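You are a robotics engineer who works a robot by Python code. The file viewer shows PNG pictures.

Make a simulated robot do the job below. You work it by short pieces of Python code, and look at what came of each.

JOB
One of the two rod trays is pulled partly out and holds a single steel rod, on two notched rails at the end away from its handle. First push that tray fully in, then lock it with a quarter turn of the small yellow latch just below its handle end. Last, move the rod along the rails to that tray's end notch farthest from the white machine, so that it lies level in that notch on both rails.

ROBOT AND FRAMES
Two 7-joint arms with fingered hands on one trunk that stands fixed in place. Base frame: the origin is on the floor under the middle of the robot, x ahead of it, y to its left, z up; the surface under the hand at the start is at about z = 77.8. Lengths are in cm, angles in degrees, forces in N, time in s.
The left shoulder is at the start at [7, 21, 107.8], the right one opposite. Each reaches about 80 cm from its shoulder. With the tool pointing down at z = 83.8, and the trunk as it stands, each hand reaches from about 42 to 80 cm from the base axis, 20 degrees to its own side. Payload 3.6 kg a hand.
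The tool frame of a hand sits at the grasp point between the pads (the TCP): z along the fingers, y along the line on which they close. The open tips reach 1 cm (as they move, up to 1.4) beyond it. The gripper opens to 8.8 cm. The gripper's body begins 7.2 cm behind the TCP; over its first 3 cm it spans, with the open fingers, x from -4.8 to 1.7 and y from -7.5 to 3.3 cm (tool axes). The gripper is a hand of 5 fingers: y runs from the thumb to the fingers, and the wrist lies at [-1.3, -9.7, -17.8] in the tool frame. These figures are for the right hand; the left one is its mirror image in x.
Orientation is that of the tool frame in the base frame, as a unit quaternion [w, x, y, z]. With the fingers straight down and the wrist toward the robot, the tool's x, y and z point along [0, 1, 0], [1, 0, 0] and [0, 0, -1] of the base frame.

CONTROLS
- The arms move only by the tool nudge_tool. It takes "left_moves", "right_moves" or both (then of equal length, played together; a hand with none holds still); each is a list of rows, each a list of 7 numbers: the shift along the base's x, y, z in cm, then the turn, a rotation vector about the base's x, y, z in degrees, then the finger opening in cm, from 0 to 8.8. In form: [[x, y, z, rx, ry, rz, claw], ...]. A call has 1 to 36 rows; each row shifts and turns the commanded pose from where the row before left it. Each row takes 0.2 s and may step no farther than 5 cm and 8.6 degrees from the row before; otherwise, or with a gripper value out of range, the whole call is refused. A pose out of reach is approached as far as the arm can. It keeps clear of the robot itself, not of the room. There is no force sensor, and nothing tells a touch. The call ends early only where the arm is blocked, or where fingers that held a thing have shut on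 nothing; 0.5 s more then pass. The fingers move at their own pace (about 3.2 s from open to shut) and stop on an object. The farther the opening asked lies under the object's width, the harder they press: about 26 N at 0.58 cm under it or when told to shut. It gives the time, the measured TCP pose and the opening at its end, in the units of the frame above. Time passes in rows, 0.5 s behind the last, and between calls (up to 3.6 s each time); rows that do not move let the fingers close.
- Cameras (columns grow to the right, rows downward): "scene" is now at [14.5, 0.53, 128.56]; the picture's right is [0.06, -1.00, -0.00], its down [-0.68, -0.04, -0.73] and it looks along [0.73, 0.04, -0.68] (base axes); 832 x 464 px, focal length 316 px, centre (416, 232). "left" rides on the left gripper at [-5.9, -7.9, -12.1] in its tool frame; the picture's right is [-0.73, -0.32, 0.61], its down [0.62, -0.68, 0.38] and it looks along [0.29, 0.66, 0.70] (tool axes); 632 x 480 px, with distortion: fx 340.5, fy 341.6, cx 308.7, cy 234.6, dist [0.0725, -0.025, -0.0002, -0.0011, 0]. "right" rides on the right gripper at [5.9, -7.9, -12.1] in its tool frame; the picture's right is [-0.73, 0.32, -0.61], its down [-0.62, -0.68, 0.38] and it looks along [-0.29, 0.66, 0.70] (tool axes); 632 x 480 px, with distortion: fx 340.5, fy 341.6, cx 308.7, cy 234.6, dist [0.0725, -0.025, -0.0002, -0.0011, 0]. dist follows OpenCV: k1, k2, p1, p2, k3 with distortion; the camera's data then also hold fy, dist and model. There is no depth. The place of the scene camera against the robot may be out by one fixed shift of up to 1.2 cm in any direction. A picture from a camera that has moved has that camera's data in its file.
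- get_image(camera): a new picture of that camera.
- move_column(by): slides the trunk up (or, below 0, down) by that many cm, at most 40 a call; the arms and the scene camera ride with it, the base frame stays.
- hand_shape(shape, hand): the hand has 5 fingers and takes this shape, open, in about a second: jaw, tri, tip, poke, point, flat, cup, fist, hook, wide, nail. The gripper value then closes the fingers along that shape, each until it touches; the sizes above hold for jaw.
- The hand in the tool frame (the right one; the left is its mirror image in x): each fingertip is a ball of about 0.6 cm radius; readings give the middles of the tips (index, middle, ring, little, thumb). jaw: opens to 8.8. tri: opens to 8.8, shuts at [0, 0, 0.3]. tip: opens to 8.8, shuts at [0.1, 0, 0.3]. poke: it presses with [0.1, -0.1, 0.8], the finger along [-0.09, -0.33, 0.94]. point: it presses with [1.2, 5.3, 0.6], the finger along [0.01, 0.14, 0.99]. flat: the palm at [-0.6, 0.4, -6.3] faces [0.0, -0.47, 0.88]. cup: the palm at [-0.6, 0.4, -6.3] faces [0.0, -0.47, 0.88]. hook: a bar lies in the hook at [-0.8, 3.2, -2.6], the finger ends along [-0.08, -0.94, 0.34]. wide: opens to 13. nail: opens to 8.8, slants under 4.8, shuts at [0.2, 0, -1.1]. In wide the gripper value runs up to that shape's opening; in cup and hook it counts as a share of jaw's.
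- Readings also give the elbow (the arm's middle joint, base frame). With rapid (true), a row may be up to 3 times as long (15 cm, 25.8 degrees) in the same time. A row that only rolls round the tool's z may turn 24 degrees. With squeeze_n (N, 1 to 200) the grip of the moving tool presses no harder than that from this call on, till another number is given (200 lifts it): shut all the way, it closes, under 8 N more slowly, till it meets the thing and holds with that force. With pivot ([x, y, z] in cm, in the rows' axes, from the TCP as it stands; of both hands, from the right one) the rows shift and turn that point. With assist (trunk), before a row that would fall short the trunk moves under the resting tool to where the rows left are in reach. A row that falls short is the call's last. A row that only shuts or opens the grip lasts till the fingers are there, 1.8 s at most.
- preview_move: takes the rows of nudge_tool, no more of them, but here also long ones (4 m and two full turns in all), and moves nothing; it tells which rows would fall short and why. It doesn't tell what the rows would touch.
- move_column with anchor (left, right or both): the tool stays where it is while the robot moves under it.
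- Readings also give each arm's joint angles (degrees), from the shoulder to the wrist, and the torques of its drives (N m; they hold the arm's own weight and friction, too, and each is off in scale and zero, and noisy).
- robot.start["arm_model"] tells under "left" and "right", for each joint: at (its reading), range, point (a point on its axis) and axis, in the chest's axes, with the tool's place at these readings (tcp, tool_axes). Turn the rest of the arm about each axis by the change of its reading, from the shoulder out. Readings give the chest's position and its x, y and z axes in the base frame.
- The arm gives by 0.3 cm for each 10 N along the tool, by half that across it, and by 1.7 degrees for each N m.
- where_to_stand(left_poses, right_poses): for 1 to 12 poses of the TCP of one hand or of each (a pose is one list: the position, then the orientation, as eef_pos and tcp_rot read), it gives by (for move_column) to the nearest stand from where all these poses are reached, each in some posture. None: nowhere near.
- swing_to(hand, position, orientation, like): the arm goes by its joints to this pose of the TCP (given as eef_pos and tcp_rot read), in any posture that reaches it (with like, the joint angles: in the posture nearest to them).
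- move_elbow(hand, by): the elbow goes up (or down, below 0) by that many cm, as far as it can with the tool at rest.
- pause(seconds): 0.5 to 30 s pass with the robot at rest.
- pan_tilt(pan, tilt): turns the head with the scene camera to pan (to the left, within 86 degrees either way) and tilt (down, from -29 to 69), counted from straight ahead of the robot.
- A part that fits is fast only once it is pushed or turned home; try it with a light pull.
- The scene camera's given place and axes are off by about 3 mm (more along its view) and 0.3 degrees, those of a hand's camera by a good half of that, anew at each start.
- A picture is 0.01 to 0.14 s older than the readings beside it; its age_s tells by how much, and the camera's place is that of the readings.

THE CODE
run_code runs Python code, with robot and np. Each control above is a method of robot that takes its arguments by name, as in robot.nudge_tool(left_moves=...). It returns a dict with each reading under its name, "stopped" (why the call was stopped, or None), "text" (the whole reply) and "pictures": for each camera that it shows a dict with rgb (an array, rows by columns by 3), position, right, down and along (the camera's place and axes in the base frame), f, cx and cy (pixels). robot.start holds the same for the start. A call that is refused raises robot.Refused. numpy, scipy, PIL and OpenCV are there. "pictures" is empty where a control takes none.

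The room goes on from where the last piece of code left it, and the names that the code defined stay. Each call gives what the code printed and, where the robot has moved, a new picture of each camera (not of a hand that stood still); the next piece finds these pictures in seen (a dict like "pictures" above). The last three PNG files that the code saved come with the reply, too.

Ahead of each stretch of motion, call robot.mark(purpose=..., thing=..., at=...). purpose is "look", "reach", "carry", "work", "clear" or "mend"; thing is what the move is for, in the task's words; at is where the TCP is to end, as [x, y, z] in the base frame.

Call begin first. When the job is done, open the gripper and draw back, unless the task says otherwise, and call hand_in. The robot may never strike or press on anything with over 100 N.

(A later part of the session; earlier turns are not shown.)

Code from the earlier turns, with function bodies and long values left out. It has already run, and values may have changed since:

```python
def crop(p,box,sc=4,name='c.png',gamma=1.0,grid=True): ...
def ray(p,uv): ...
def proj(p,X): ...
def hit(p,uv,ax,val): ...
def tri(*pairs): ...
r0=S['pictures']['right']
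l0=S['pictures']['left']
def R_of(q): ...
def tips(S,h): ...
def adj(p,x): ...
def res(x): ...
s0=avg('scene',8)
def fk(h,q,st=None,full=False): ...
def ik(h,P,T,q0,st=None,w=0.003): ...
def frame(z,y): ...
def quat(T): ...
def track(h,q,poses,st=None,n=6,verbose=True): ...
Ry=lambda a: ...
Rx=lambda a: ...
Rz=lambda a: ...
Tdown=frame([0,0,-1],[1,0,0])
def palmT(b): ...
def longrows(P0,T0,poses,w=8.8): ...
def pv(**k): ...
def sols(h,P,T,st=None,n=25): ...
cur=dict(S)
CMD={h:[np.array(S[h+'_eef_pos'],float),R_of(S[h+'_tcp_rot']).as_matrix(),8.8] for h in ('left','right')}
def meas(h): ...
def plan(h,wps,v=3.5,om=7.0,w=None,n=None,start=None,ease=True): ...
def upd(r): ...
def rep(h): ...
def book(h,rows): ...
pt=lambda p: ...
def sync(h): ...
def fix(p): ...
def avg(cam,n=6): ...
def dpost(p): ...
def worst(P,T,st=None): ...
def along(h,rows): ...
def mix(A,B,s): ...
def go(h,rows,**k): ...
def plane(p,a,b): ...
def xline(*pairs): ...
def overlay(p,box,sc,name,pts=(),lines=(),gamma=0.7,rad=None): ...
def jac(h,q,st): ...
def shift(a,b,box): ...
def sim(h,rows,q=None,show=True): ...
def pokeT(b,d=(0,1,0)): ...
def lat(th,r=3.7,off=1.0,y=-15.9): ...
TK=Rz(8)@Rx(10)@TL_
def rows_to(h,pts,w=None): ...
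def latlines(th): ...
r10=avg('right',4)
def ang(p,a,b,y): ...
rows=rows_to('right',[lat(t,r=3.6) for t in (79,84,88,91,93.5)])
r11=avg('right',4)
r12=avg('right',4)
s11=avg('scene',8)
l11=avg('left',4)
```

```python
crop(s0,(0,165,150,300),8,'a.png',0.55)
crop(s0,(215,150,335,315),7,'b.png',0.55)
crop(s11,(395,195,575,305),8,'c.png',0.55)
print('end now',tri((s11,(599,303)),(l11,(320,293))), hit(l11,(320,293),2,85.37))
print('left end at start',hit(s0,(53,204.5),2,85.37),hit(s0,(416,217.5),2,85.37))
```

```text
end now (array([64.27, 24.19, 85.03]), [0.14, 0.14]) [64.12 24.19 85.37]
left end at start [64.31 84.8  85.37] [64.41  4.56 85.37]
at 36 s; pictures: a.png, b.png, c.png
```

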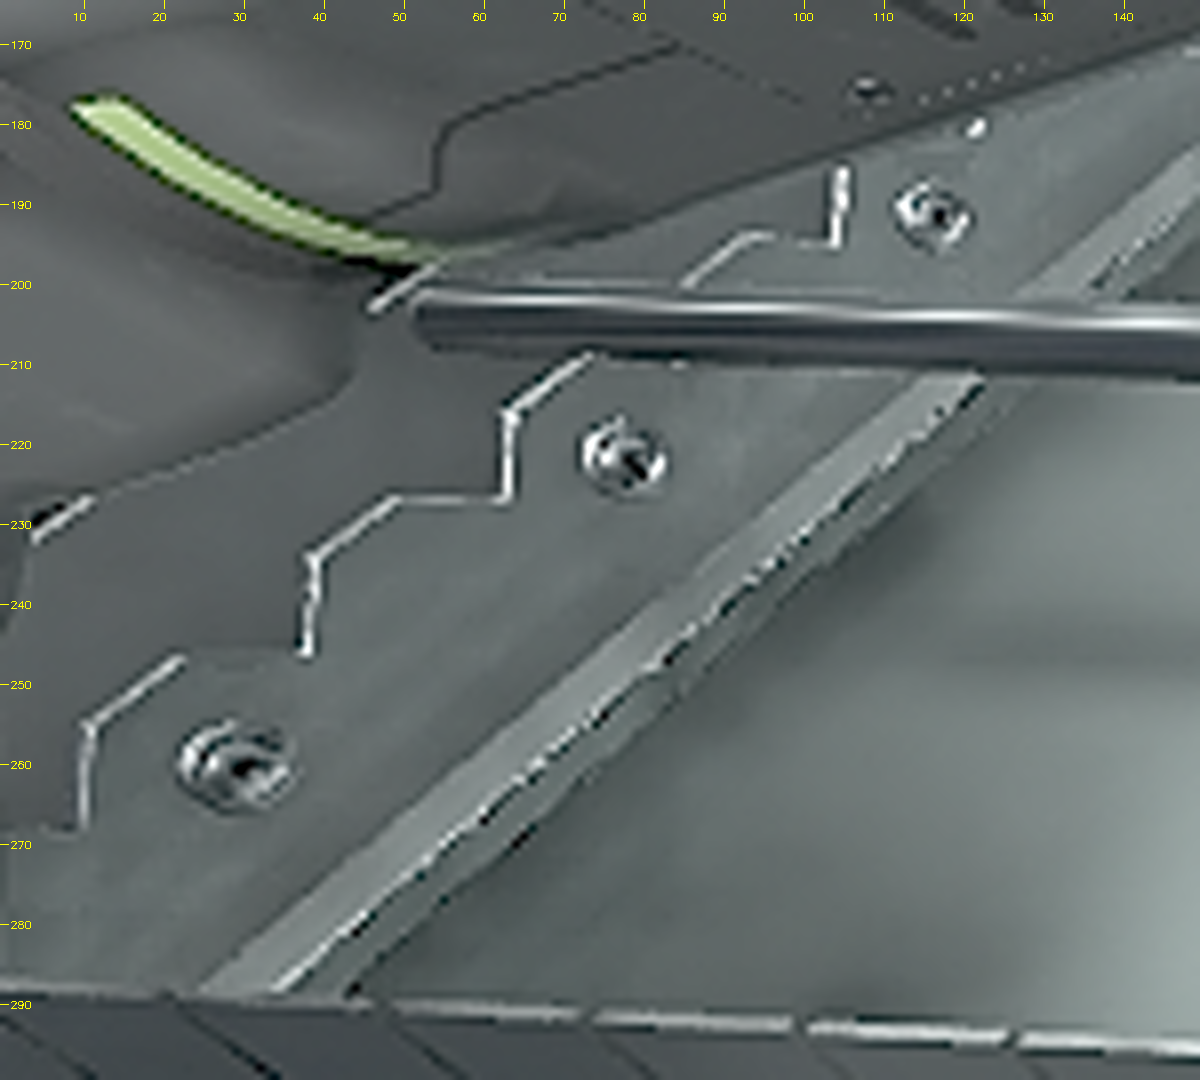

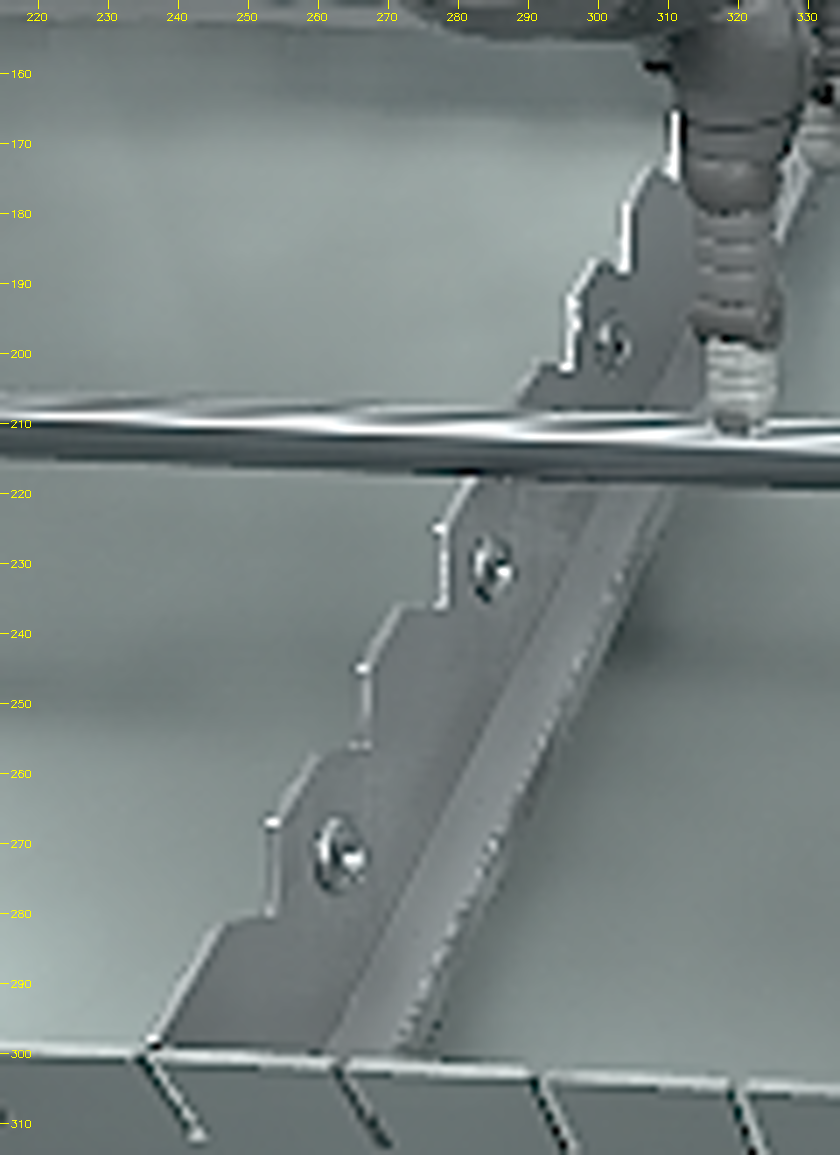

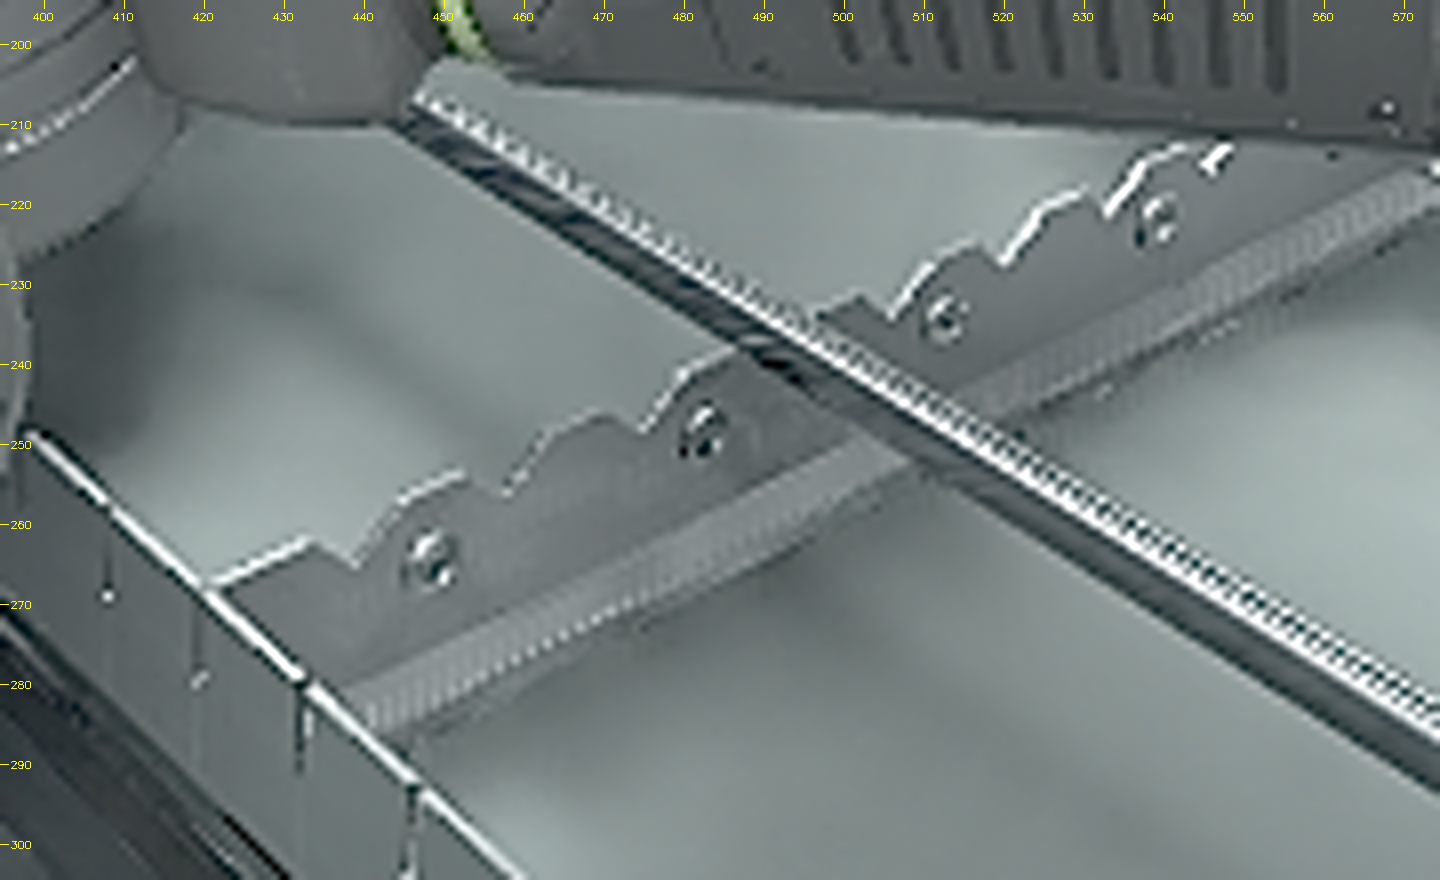

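```python
TRV=24.19-4.5
s0s=dict(s0);s0s['position']=s0['position']+[0,TRV,0]
l0s=dict(l0);l0s['position']=l0['position']+[0,TRV,0]
for a,b in [((253,280),(439,265)),((267,256.5),(458,256.3)),((277.7,236),(475,248.3)),((296,202),(506,234)),((253.5,267),(444.5,257)),((246,282),(433,262))]:
    print(tri((s0s,a),(s11,b)))
print('near rail',[hit(s0s,uv,2,83.9) for uv in [(253,280),(267,256.5),(277.7,236),(296,202)]])
print('near rail top',[hit(s0s,uv,2,85.6) for uv in [(236.5,298.5),(246,282),(253.5,267),(260,257)]])
print('far rail',[hit(s0s,uv,2,83.9) for uv in [(10,268.3),(38,246.3),(63,226.7),(104,195)]])
print('far rail top',[hit(s0s,uv,2,85.6) for uv in [(11,255),(22.5,246.5),(39,234.3)]])
print('end wall top',[hit(s0s,uv,2,85) for uv in [(4,232),(11,227),(46,203),(54,198)]])
# rod thickness
a=ray(l0,(493,144.5))[1];b=ray(l0,(509,164))[1];print('dia',np.arccos(a@b)*np.linalg.norm(np.array([64.39,4.45,85.37])-l0['position']))
print('cabinet foot',hit(s11,(189,387),2,0))
for y in (95,100,105,110): print(y,[hit(s11,uv,1,y) for uv in [(0,95),(228,80),(432,60),(420,140),(295,120)]])
crop(l0,(440,120,540,220),10,'a.png',0.7)
crop(r0,(0,0,100,80),10,'b.png',0.7)
```

```text
(array([47.16, 52.24, 83.96]), [0.2, 0.2])
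(array([52.24, 51.53, 84.67]), [0.15, 0.15])
(array([57.95, 51.71, 84.5 ]), [0.14, 0.14])
(array([69.41, 51.93, 84.24]), [0.13, 0.13])
(array([48.7 , 52.22, 85.64]), [0.22, 0.22])
(array([44.77, 51.48, 86.45]), [0.23, 0.23])
near rail [array([47.44, 52.32, 83.9 ]), array([53.1 , 52.09, 83.9 ]), array([58.75, 52.17, 83.9 ]), array([70.04, 52.21, 83.9 ])]
near rail top [array([42.32, 52.17, 85.6 ]), array([45.68, 52.14, 85.6 ]), array([49.01, 52.31, 85.6 ]), array([51.42, 52.15, 85.6 ])]
far rail [array([47.55, 98.28, 83.9 ]), array([53.21, 98.38, 83.9 ]), array([58.97, 98.46, 83.9 ]), array([70.14, 98.49, 83.9 ])]
far rail top [array([49.31, 98.35, 85.6 ]), array([51.5 , 98.34, 85.6 ]), array([54.86, 98.32, 85.6 ])]
end wall top [array([ 55.67, 107.1 ,  85.  ]), array([ 57.17, 107.17,  85.  ]), array([ 65.16, 107.26,  85.  ]), array([ 67.02, 107.12,  85.  ])]
dia 2.0251694921347383
cabinet foot [-25.96 128.79   0.  ]
95 [array([-14.55,  95.  , 120.83]), array([ 19.94,  95.  , 120.48]), array([ 76.55,  95.  , 121.7 ]), array([72.16, 95.  , 98.04]), array([ 32.5 ,  95.  , 110.17])]
100 [array([-15.96, 100.  , 120.29]), array([ 20.52, 100.  , 119.92]), array([ 80.4 , 100.  , 121.21]), array([ 75.76, 100.  ,  96.18]), array([ 33.81, 100.  , 109.01])]
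105 [array([-17.37, 105.  , 119.75]), array([ 21.1 , 105.  , 119.36]), array([ 84.25, 105.  , 120.72]), array([ 79.35, 105.  ,  94.33]), array([ 35.12, 105.  , 107.86])]
110 [array([-18.78, 110.  , 119.21]), array([ 21.68, 110.  , 118.8 ]), array([ 88.1 , 110.  , 120.23]), array([ 82.95, 110.  ,  92.47]), array([ 36.42, 110.  , 106.7 ])]
at 36 s; pictures: a.png, b.png
```

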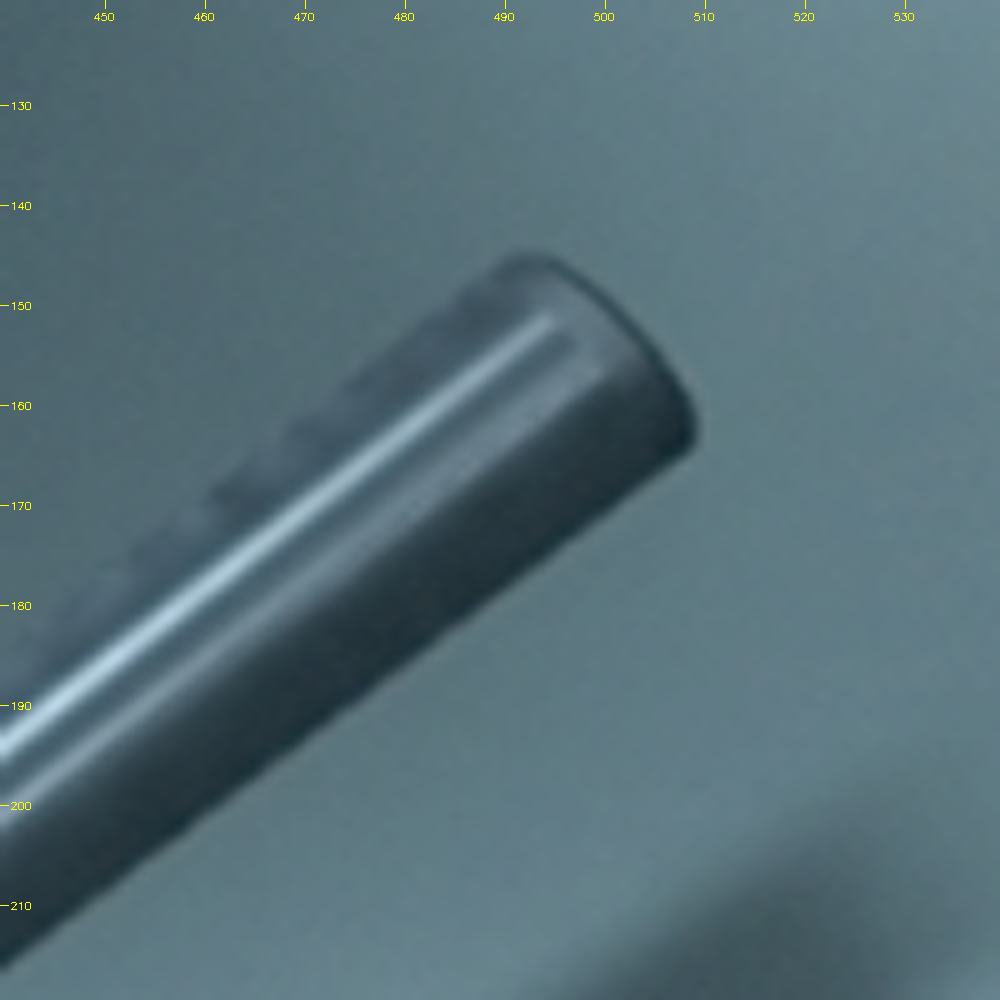

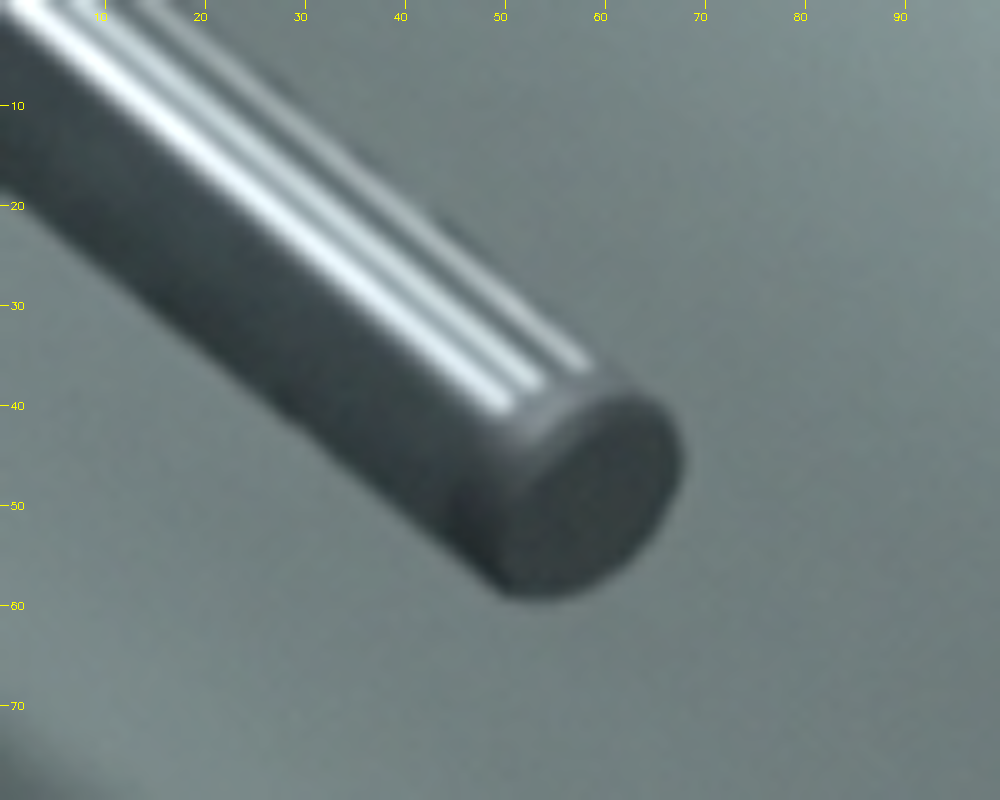

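```python
Pc=CMD['right'][0]
rows=plan('right',[(Pc+[-1.2,-0.8,0],TK),(Pc+[-1.2,-3.5,0.3],TK),([54,-27,75],TK)],v=1.8)
t=pv(right_moves=rows);print(t);o=sim('right',rows)
if t.startswith('every') and min(dpost(a[2][3]) for a in o)>9.5:
    robot.mark(purpose='clear',thing='the locked yellow latch',at=[54,-27,75])
    r=go('right',rows)
    r13=avg('right',4)
    overlay(r13,(130,330,330,480),6,'a.png',lines=latlines(90),gamma=0.55)
def gT(phi,psi,yaw=0): return Rz(yaw)@Ry(-phi)@Rx(psi)@Tdown
ROD=np.array([64.3,64.15,85.35]);gp=np.array([0.15,0,-0.8])
sync('left')
for phi,psi in ((20,18),(25,15),(28,18),(30,12),(25,22)):
    T=gT(phi,psi);P=ROD-T@gp
    T2=gT(5,psi)
    poses=[(P+[-2.5,-1.5,7],T),(P,T),(P+[0,0,3.5],T),(ROD+[-17,0,3.5]-T2@gp,T2),(ROD+[-17,0,0]-T2@gp,T2)]
    print(phi,psi,pv(left_moves=longrows(*CMD['left'][:2],poses)),'cam',P+T@[-5.9,-7.9,-12.1])
    if phi==28 or psi==15: track('left',np.array(cur['left_joint angles']),poses,cur)
```

```text
every row is in reach
[ 49.3 -16.5  72.2] [  81.   49. -121.   80.  -31.   45. -100.] 0.0 elb [ 28. -42. 103.] wr [ 49. -32.  85.] post 11.4 worst 7.6
[ 48.8 -17.3  72.2] [  81.   50. -121.   81.  -32.   46. -101.] 0.0 elb [ 28. -43. 103.] wr [ 49. -33.  85.] post 10.6 worst 6.8
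[ 48.8 -19.   72.4] [  81.   52. -121.   80.  -31.   48. -102.] 0.0 elb [ 27. -44. 103.] wr [ 49. -35.  85.] post 9.8 worst 6.2
[ 48.9 -20.5  72.6] [  81.   53. -120.   78.  -31.   50. -104.] 0.0 elb [ 27. -44. 103.] wr [ 49. -37.  85.] post 9.1 worst 5.7
[ 49.3 -22.   73. ] [  81.   53. -120.   76.  -30.   52. -105.] 0.0 elb [ 27. -44. 103.] wr [ 49. -38.  85.] post 8.9 worst 5.6
[ 50.  -23.3  73.3] [  81.   53. -119.   73.  -30.   55. -107.] 0.0 elb [ 27. -44. 103.] wr [ 50. -39.  86.] post 9.0 worst 5.9
[ 51.  -24.6  73.8] [  81.   52. -119.   68.  -29.   59. -108.] 0.0 elb [ 27. -44. 103.] wr [ 51. -41.  86.] post 9.5 worst 6.6
[ 52.3 -25.8  74.3] [  80.   51. -118.   63.  -28.   63. -110.] 0.0 elb [ 28. -43. 103.] wr [ 52. -42.  87.] post 10.3 worst 7.8
[ 53.4 -26.6  74.8] [  80.   49. -117.   58.  -27.   66. -111.] 0.0 elb [ 28. -43. 102.] wr [ 53. -43.  87.] post 11.3 worst 8.9
[ 54. -27.  75.] [  80.   48. -117.   55.  -26.   68. -111.] 0.0 elb [ 29. -42. 102.] wr [ 54. -43.  88.] post 11.8 worst 9.6
20 18 every row is in reach cam [53.84 54.9  90.99]
25 15 every row is in reach cam [53.19 55.38 90.48]
[62.14 62.71 91.61] q [ 82.  73. -88.  59.  93. -21. -17.] err 0.01 worst 0.01 elbow [ 19.  49. 106.] wrist [ 46.  59. 103.]
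[64.64 64.21 84.61] q [ 67.  59. -71.  35. 117. -20. -52.] err 0.00 worst 0.00 elbow [ 24.  46. 102.] wrist [48. 61. 96.]
[64.64 64.21 88.11] q [ 73.  63. -77.  40. 111. -22. -42.] err 0.00 worst 0.00 elbow [ 23.  47. 104.] wrist [ 48.  61. 100.]
[47.37 64.21 88.04] q [ 78.  92. -85.  80.  86. -40. -14.] err 0.00 worst 0.00 elbow [  9.  52. 108.] wrist [ 36.  61. 105.]
[47.37 64.21 84.54] q [ 75.  91. -88.  79.  87. -34. -14.] err 0.00 worst 0.00 elbow [  9.  52. 107.] wrist [ 36.  61. 101.]
28 18 every row is in reach cam [53.16 54.9  89.48]
[62.18 62.75 91.64] q [ 86.  74. -96.  63.  80. -14.  -2.] err 0.01 worst 0.01 elbow [ 18.  50. 107.] wrist [ 45.  58. 102.]
[64.68 64.25 84.64] q [ 66.  62. -73.  41. 114. -13. -47.] err 0.00 worst 0.01 elbow [ 23.  47. 101.] wrist [48. 60. 95.]
[64.68 64.25 88.14] q [ 73.  65. -81.  46. 106. -14. -35.] err 0.00 worst 0.00 elbow [ 22.  47. 104.] wrist [48. 60. 99.]
[47.37 64.25 88.05] q [ 80.  93. -86.  82.  81. -39. -10.] err 0.00 worst 0.01 elbow [  8.  52. 108.] wrist [ 36.  60. 104.]
[47.37 64.25 84.55] q [ 77.  92. -90.  81.  80. -33.  -9.] err 0.00 worst 0.00 elbow [  9.  52. 107.] wrist [ 36.  60. 101.]
30 12 every row is in reach cam [52.56 55.88 89.88]
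25 22 every row is in reach cam [53.67 54.31 89.45]
at 36 s; pictures: scene
```

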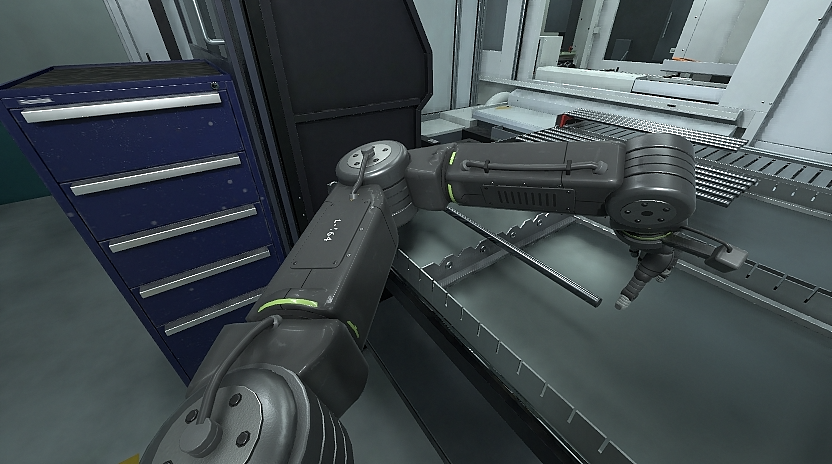

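```python
rows=plan('right',[(Pc+[-1.1,-0.8,0],TK),(Pc+[-0.9,-3.3,0.3],Rx(-8)@TK),([54,-26,75],Rx(-25)@TK)],v=1.8)
t=pv(right_moves=rows);print(t);o=sim('right',rows,show=False);m=min(dpost(a[2][3]) for a in o);print(m,min(worst(*a)[0] for a in along('right',rows)))
print('cam',[ (P+T@[5.9,-7.9,-12.1]).round(0).tolist() for P,T in along('right',rows)])
if t.startswith('every') and m>9.3:
    robot.mark(purpose='clear',thing='the locked yellow latch',at=[54,-26,75])
    r=go('right',rows)
    r13=avg('right',4)
    overlay(r13,(130,330,330,480),6,'a.png',lines=latlines(90),gamma=0.55)
TG=gT(25,13);PG=ROD-TG@gp
Ppre=PG-6*TG[:,2]
rowsL=plan('left',[([57,42,98],mix(CMD['left'][1],TG,0.7)),(Ppre,TG)],v=3.8,w=6.0)
print(len(rowsL),pv(left_moves=rowsL));o=sim('left',rowsL)
print(pv(left_moves=longrows(*CMD['left'][:2],[(Ppre,TG),(PG+[0.5,0.5,-0.5],TG)])))
```

```text
every row is in reach
10.607089156595885 6.1
cam [[56.0, -27.0, 82.0], [56.0, -27.0, 82.0], [56.0, -28.0, 83.0], [56.0, -29.0, 84.0], [57.0, -30.0, 85.0], [58.0, -30.0, 86.0], [59.0, -31.0, 87.0], [60.0, -31.0, 88.0], [61.0, -31.0, 88.0]]
right t 38.7 stopped None pos [ 53.87 -26.08  75.17] err [-0.13 -0.08  0.17] rot err [0.19 0.27 0.21] w 0.01
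  q [93.0, 48.9, -124.1, 75.3, -56.8, 57.7, -80.4] tau [12.77, -0.16, 4.4, -1.21, 0.14, 0.02, 0.13] elbow [28.91, -42.68, 107.37] chest [0.43, 0.02, 107.8]
  post clearance 11.6
15 every row is in reach
[ 54.   18.8 100. ] [103.  52. -87. 112.  69. -80.  61.] 0.0 elb [ 28.  44. 113.] wr [ 44.  20. 118.] 
[ 54.3  21.5 100. ] [102.  56. -87. 113.  67. -79.  58.] 0.0 elb [ 26.  45. 112.] wr [ 44.  22. 117.] 
[54.6 25.2 99.8] [102.  62. -88. 114.  65. -76.  54.] 0.0 elb [ 24.  47. 111.] wr [ 43.  26. 117.] 
[55.  28.8 99.5] [101.  67. -88. 114.  63. -72.  50.] 0.0 elb [ 22.  48. 111.] wr [ 43.  29. 116.] 
[55.5 32.4 99.2] [100.  71. -89. 113.  61. -68.  46.] 0.0 elb [ 20.  49. 110.] wr [ 43.  32. 115.] 
[56.  35.9 98.8] [ 99.  75. -89. 111.  59. -63.  43.] 0.0 elb [ 18.  50. 110.] wr [ 43.  35. 114.] 
[56.6 39.4 98.4] [ 98.  78. -90. 109.  57. -57.  39.] 0.0 elb [ 16.  50. 109.] wr [ 42.  38. 113.] 
[57.1 42.8 97.9] [ 97.  80. -91. 105.  56. -52.  35.] 0.0 elb [ 15.  51. 109.] wr [ 43.  41. 112.] 
[57.8 46.2 97.1] [ 96.  82. -91. 100.  58. -46.  30.] 0.0 elb [ 14.  51. 109.] wr [ 43.  44. 111.] 
[58.5 49.6 96.1] [ 95.  82. -92.  95.  60. -40.  25.] 0.0 elb [ 14.  51. 108.] wr [ 43.  48. 109.] 
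[59.3 52.9 94.9] [ 93.  81. -94.  88.  64. -34.  19.] 0.0 elb [ 15.  51. 108.] wr [ 44.  51. 108.] 
[60.2 56.1 93.4] [ 91.  80. -95.  80.  71. -28.  11.] 0.0 elb [ 15.  51. 108.] wr [ 44.  54. 106.] 
[61.1 59.3 91.8] [ 88.  77. -95.  70.  82. -22.  -2.] 0.0 elb [ 17.  50. 107.] wr [ 45.  57. 104.] 
[61.8 61.7 90.5] [ 83.  74. -91.  62.  96. -19. -17.] 0.0 elb [ 18.  50. 106.] wr [ 46.  59. 103.] 
[62.2 62.8 89.9] [ 80.  72. -88.  57. 103. -19. -26.] 0.0 elb [ 19.  49. 106.] wr [ 46.  60. 102.] 
every row is in reach
at 39 s; pictures: scene, right, a.png
```

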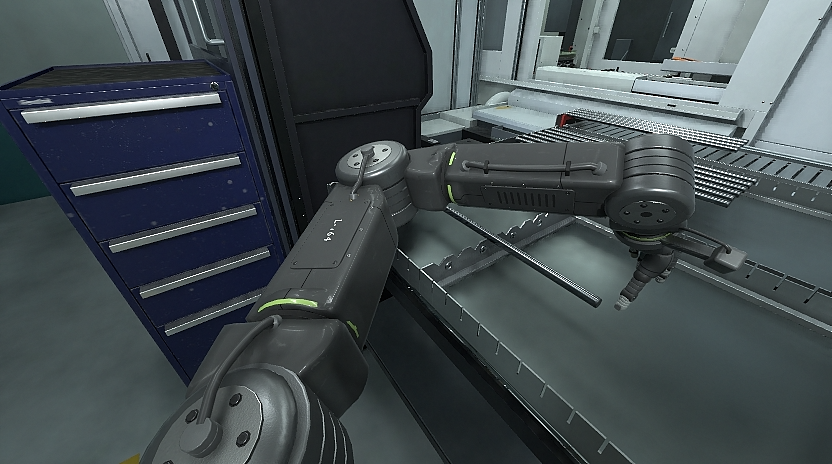

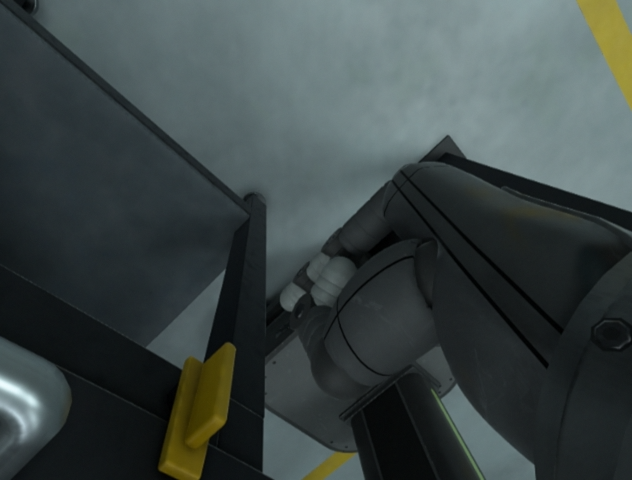

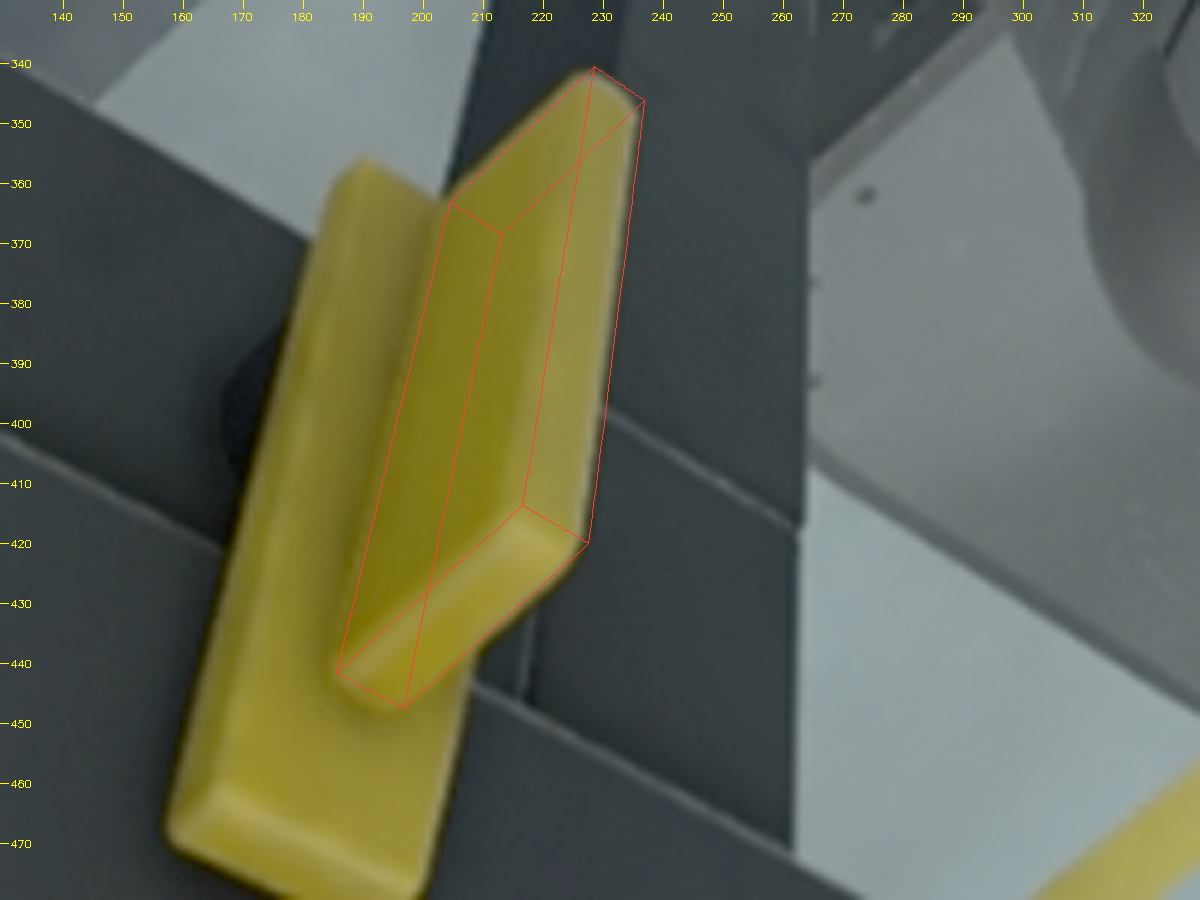

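```python
robot.mark(purpose='reach',thing='the steel rod',at=Ppre.tolist())
go('left',rowsL);print(cur['left_fingertips'])
def rodlines(x,z=85.35,y0=24.2,y1=104.2): return [([x,y0,z],[x,y1,z])]
def raillines():
    L=[]
    for y in (52.2,98.3):
        pts=[[42.3,y,85.65]]
        for i in range(6):
            x=47.4+5.65*i;pts+=[[x-1.7,y,85.65],[x,y,83.93],[x+1.7,y,85.65]]
        L+=list(zip(pts[:-1],pts[1:]))
    return L
s14=avg('scene',6);l14=avg('left',6)
overlay(l14,(0,0,632,480),2,'a.png',lines=rodlines(64.3)+raillines(),gamma=0.7)
overlay(s14,(320,120,620,330),4,'b.png',pts=tips(cur,'left'),lines=rodlines(64.3)+raillines(),gamma=0.6)
tau_pre=np.array(cur['left_joint torques'])
```

```text
left t 43.1 stopped None pos [62.24 62.68 90.09] err [ 0.07 -0.15  0.18] rot err [ 0.03 -0.08  0.11] w 6.02
  q [83.5, 72.9, -93.5, 58.0, 103.4, -17.6, -24.2] tau [10.02, 1.68, 6.21, -2.14, 0.03, 0.65, 0.05] elbow [18.71, 49.62, 106.67] chest [0.38, 0.05, 108.18]
[[-0.53, 3.47, 0.43], [0.86, 3.55, 0.34], [2.29, 3.75, 0.0], [3.5, 3.66, -1.08], [0.07, -3.49, 0.28]]
at 43 s; pictures: scene, left, a.png, b.png
```

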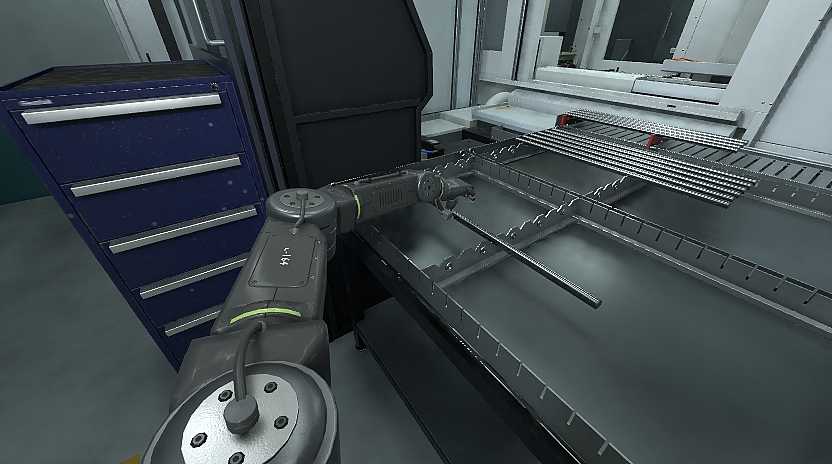

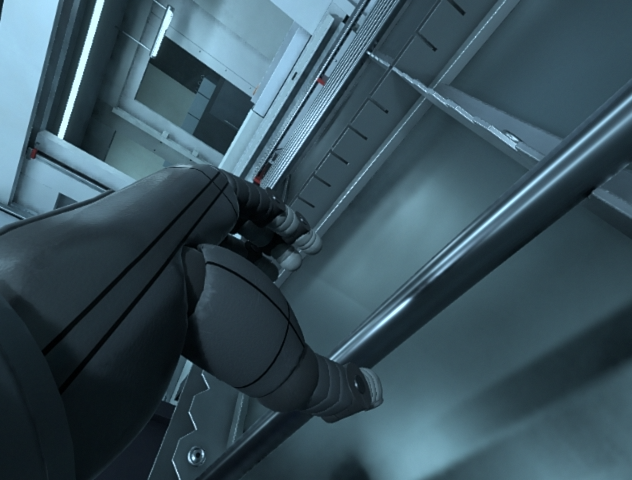

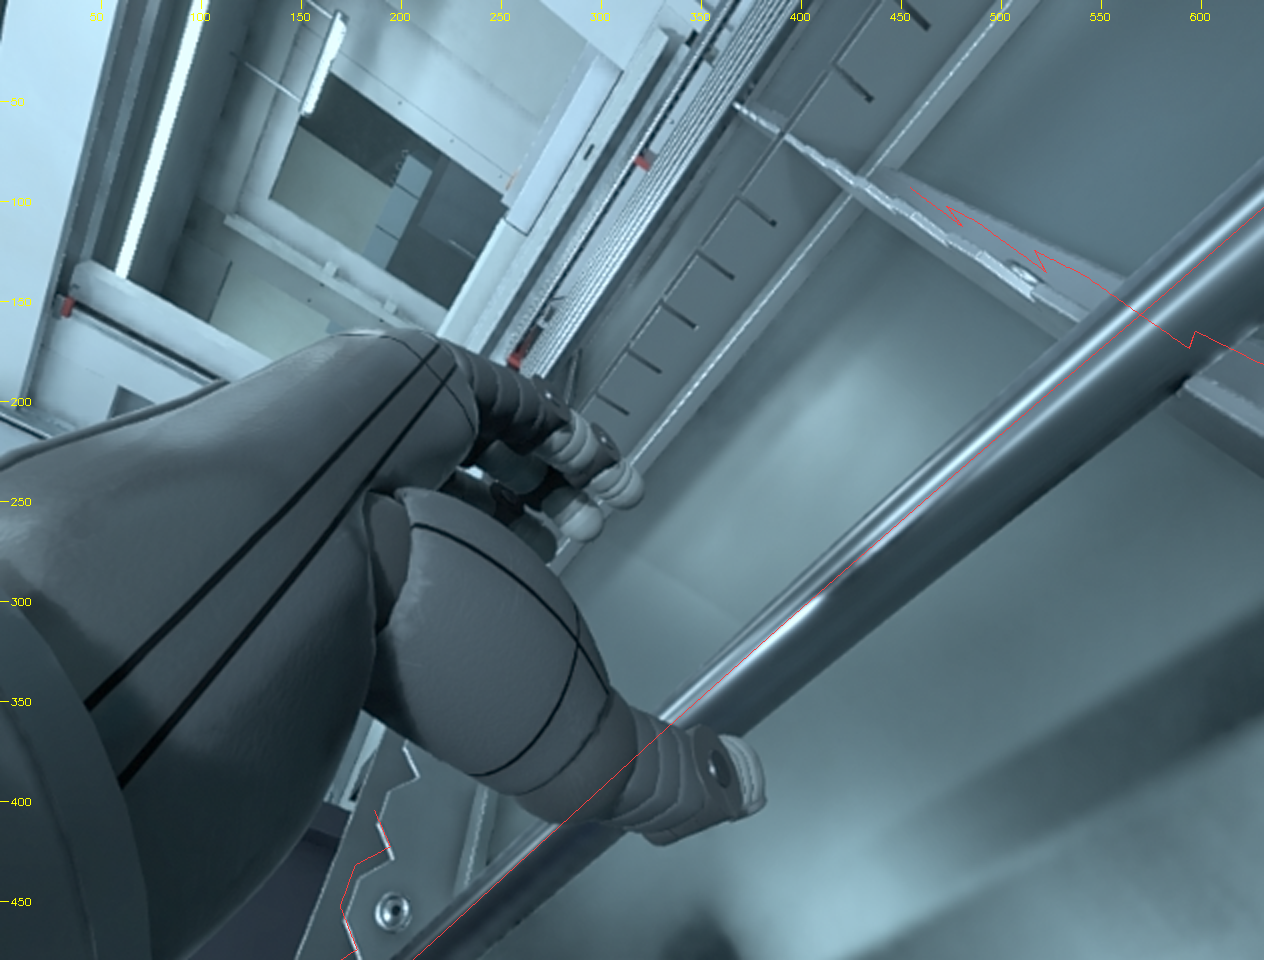

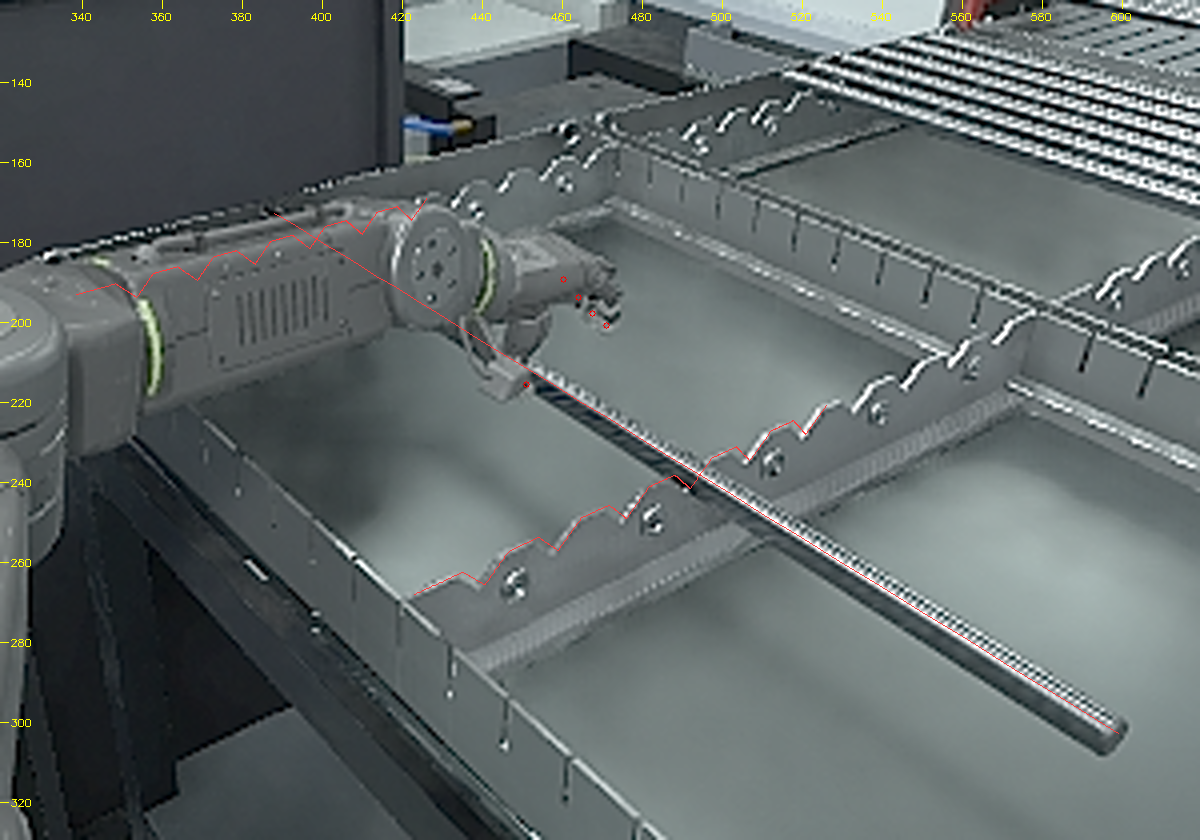

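```python
crop(l14,(420,70,632,250),6,'a.png',0.7)
overlay(l14,(260,190,420,430),5,'b.png',pts=tips(cur,'left'),rad=0.6)
crop(l14,(140,350,300,480),7,'c.png',0.6)
print(l14['position'])
```

```text
[50.65 54.17 96.09]
at 43 s; pictures: a.png, b.png, c.png
```

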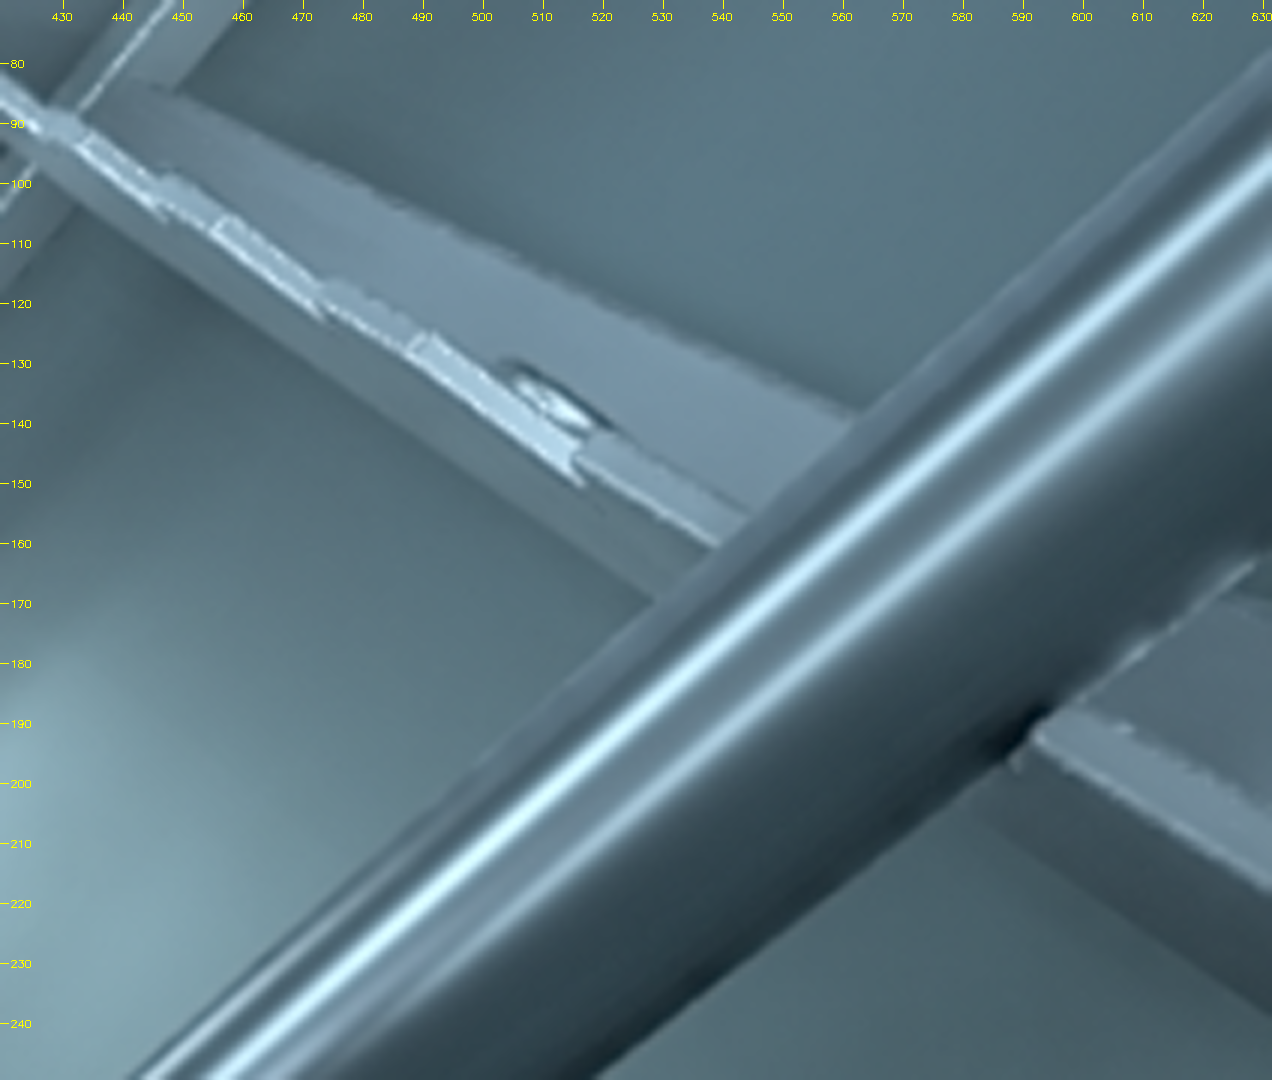

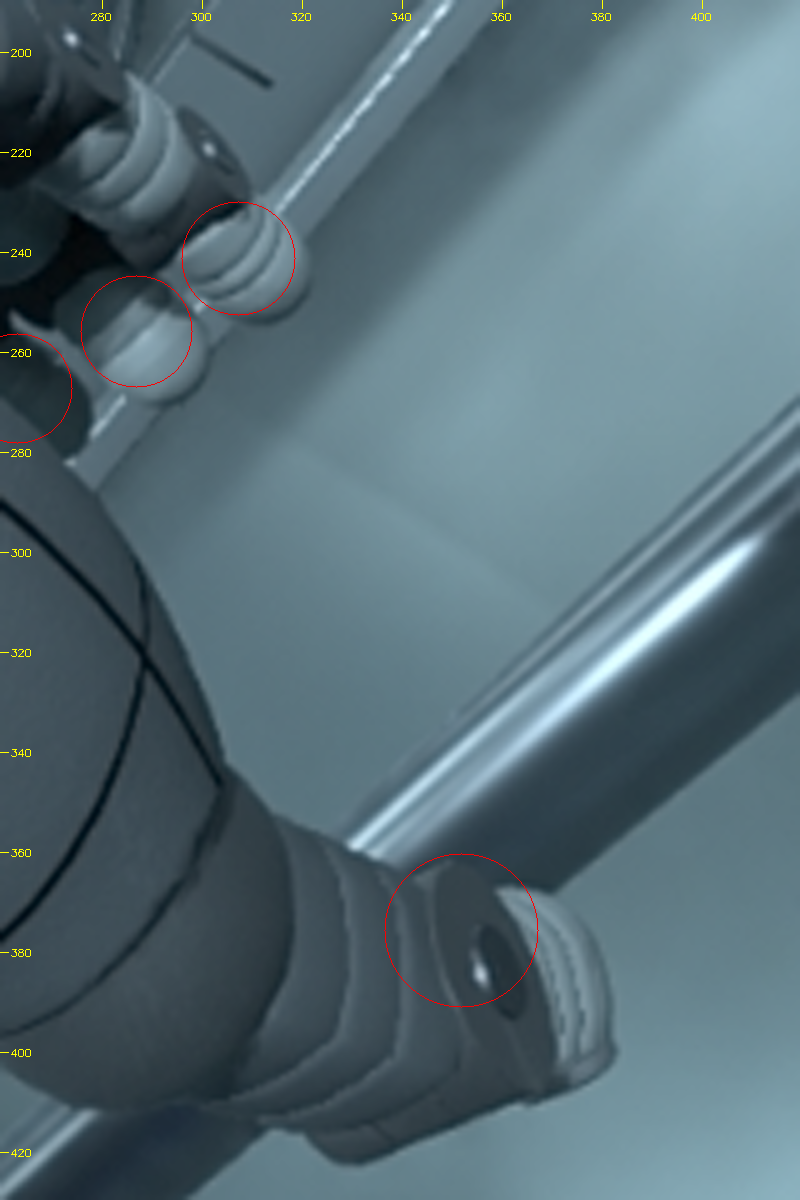

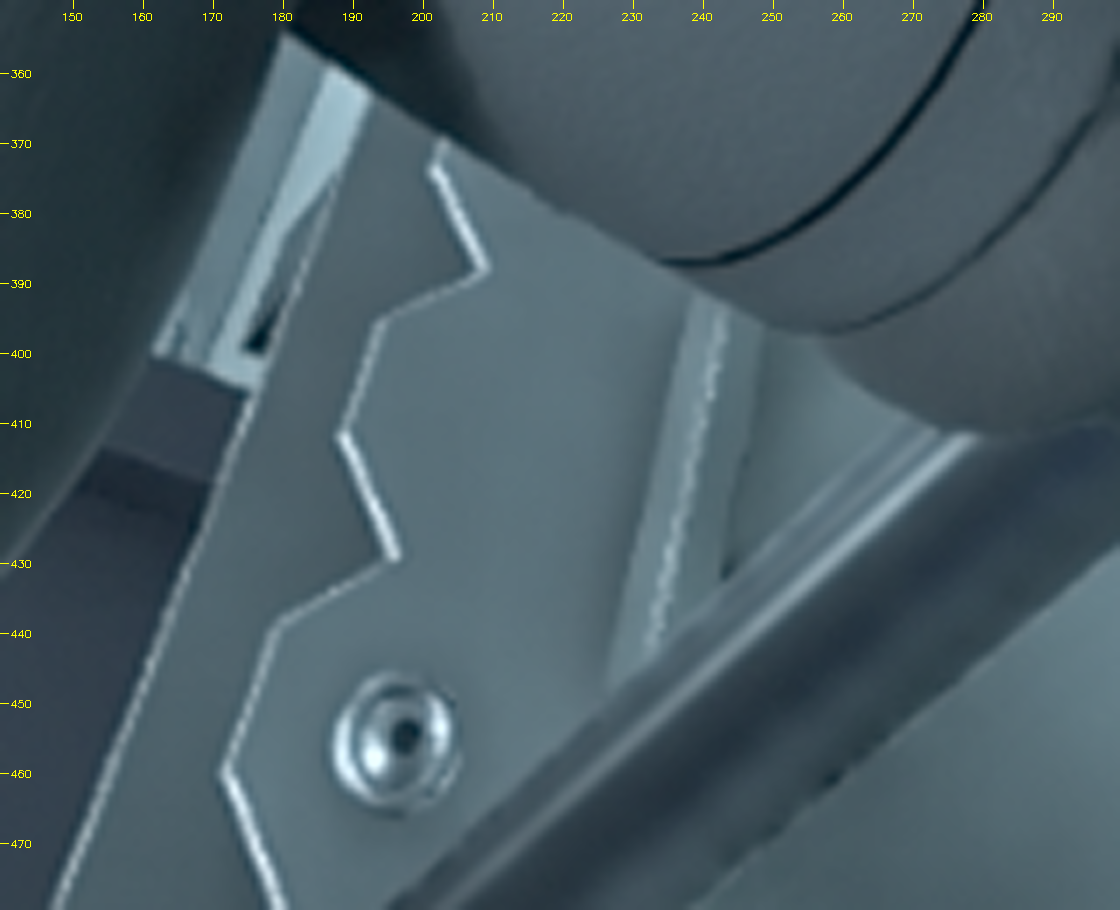

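```python
g=robot.get_image(camera='left');print([k for k in g],g.get('left_fingertips'),g.get('left_eef_pos'))
def edge_fit(p,a,b,half=5,n=25):
    from scipy.ndimage import map_coordinates,gaussian_filter
    im=gaussian_filter(p['rgb'].mean(2),0.8);a=np.array(a,float);b=np.array(b,float);d=(b-a)/np.linalg.norm(b-a);nn=np.array([-d[1],d[0]])
    t=np.linspace(-half,half,81);out=[]
    for c in np.linspace(a,b,n):
        pr=np.mean([map_coordinates(im,(c+k*d+np.outer(t,nn)).T[::-1],order=1,mode='nearest') for k in (-2,-1,0,1,2)],0)
        out.append(c+nn*t[np.argmax(np.abs(np.gradient(pr)))])
    return np.array(out)
def cyl(p,e1,e2,r=1.0):
    ns=[]
    for e in (e1,e2):
        D=np.array([ray(p,uv)[1] for uv in e]);ns.append(np.linalg.svd(D)[2][-1])
    mid=ray(p,(np.mean(e1,0)+np.mean(e2,0))/2)[1]
    n1=ns[0]*np.sign(ns[0]@ray(p,e2[len(e2)//2])[1]);n2=ns[1]*np.sign(ns[1]@ray(p,e1[len(e1)//2])[1])
    ax=np.cross(n1,n2);ax/=np.linalg.norm(ax);ax*=np.sign(ax[1])
    c=p['position']+np.linalg.solve(np.array([n1,n2,ax]),[r,r,0])
    m=(n1-n2);m/=np.linalg.norm(m)
    return c,ax,m
e1=[(631,77.5),(563,138.5),(528,169.5),(441,249),(419.5,267.5),(269,409.5),(226,450),(194.5,479)]
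e2=[(629,163),(588,196.5),(518.5,249),(419.5,327),(370,367),(299.5,427),(238,479)]
c,ax,m=cyl(l14,e1,e2);print(c,ax,c+ax*(64-c[1])/ax[1])
for x in (64.2,64.5): print(x,[l14['position'][2]-(m[0]*(x-l14['position'][0])+m[1]*(y-l14['position'][1]))/m[2] for y in (52,64,98)])
print('near rail top',[hit(l14,uv,2,85.4) for uv in [(592,192.5),(598,187),(515,146),(520,141),(487.5,128),(473.5,119.5),(454.5,108)]])
print('far rail',[hit(l14,uv,1,98.8) for uv in [(209.5,388),(196.5,429.5),(201.5,373.5),(194,395.5),(188.5,412),(179.5,439),(171.8,460)]])
print('far notch5',tri((l14,(171.8,460)),(s0s,(105,185.5))),'bolt',tri((l14,(197.5,454.5)),(s0s,(117,191.3))))
print('near tooth',tri((l14,(517,143.5)),(s0s,(291.5,202))),tri((l14,(595,190)),(s0s,(282.5,217.5))))
```

```text
['stopped', 'text', 'taken', 'pictures'] None None
[63.05 53.61 85.85] [ 0.03  1.   -0.02] [63.32 64.   85.61]
64.2 [np.float64(84.89767440446794), np.float64(84.88019778601355), np.float64(84.83068070039282)]
64.5 [np.float64(84.64980386681401), np.float64(84.63232724835963), np.float64(84.58281016273888)]
near rail top [array([62.04, 52.96, 85.4 ]), array([62.07, 52.73, 85.4 ]), array([67.43, 52.97, 85.4 ]), array([67.45, 52.69, 85.4 ]), array([70.67, 52.92, 85.4 ]), array([72.71, 52.93, 85.4 ]), array([76.15, 52.94, 85.4 ])]
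far rail [array([80.92, 98.8 , 83.26]), array([75.24, 98.8 , 83.27]), array([82.48, 98.8 , 85.02]), array([79.12, 98.8 , 85.  ]), array([76.87, 98.8 , 84.97]), array([73.59, 98.8 , 84.93]), array([71.3 , 98.8 , 84.97])]
far notch5 (array([71.39, 98.37, 85.31]), [0.37, 0.37]) bolt (array([72.67, 98.17, 82.68]), [0.4, 0.4])
near tooth (array([69.07, 52.74, 84.5 ]), [0.1, 0.1]) (array([63.34, 52.71, 84.56]), [0.27, 0.27])
at 43 s; pictures: none, as the robot has not moved
```

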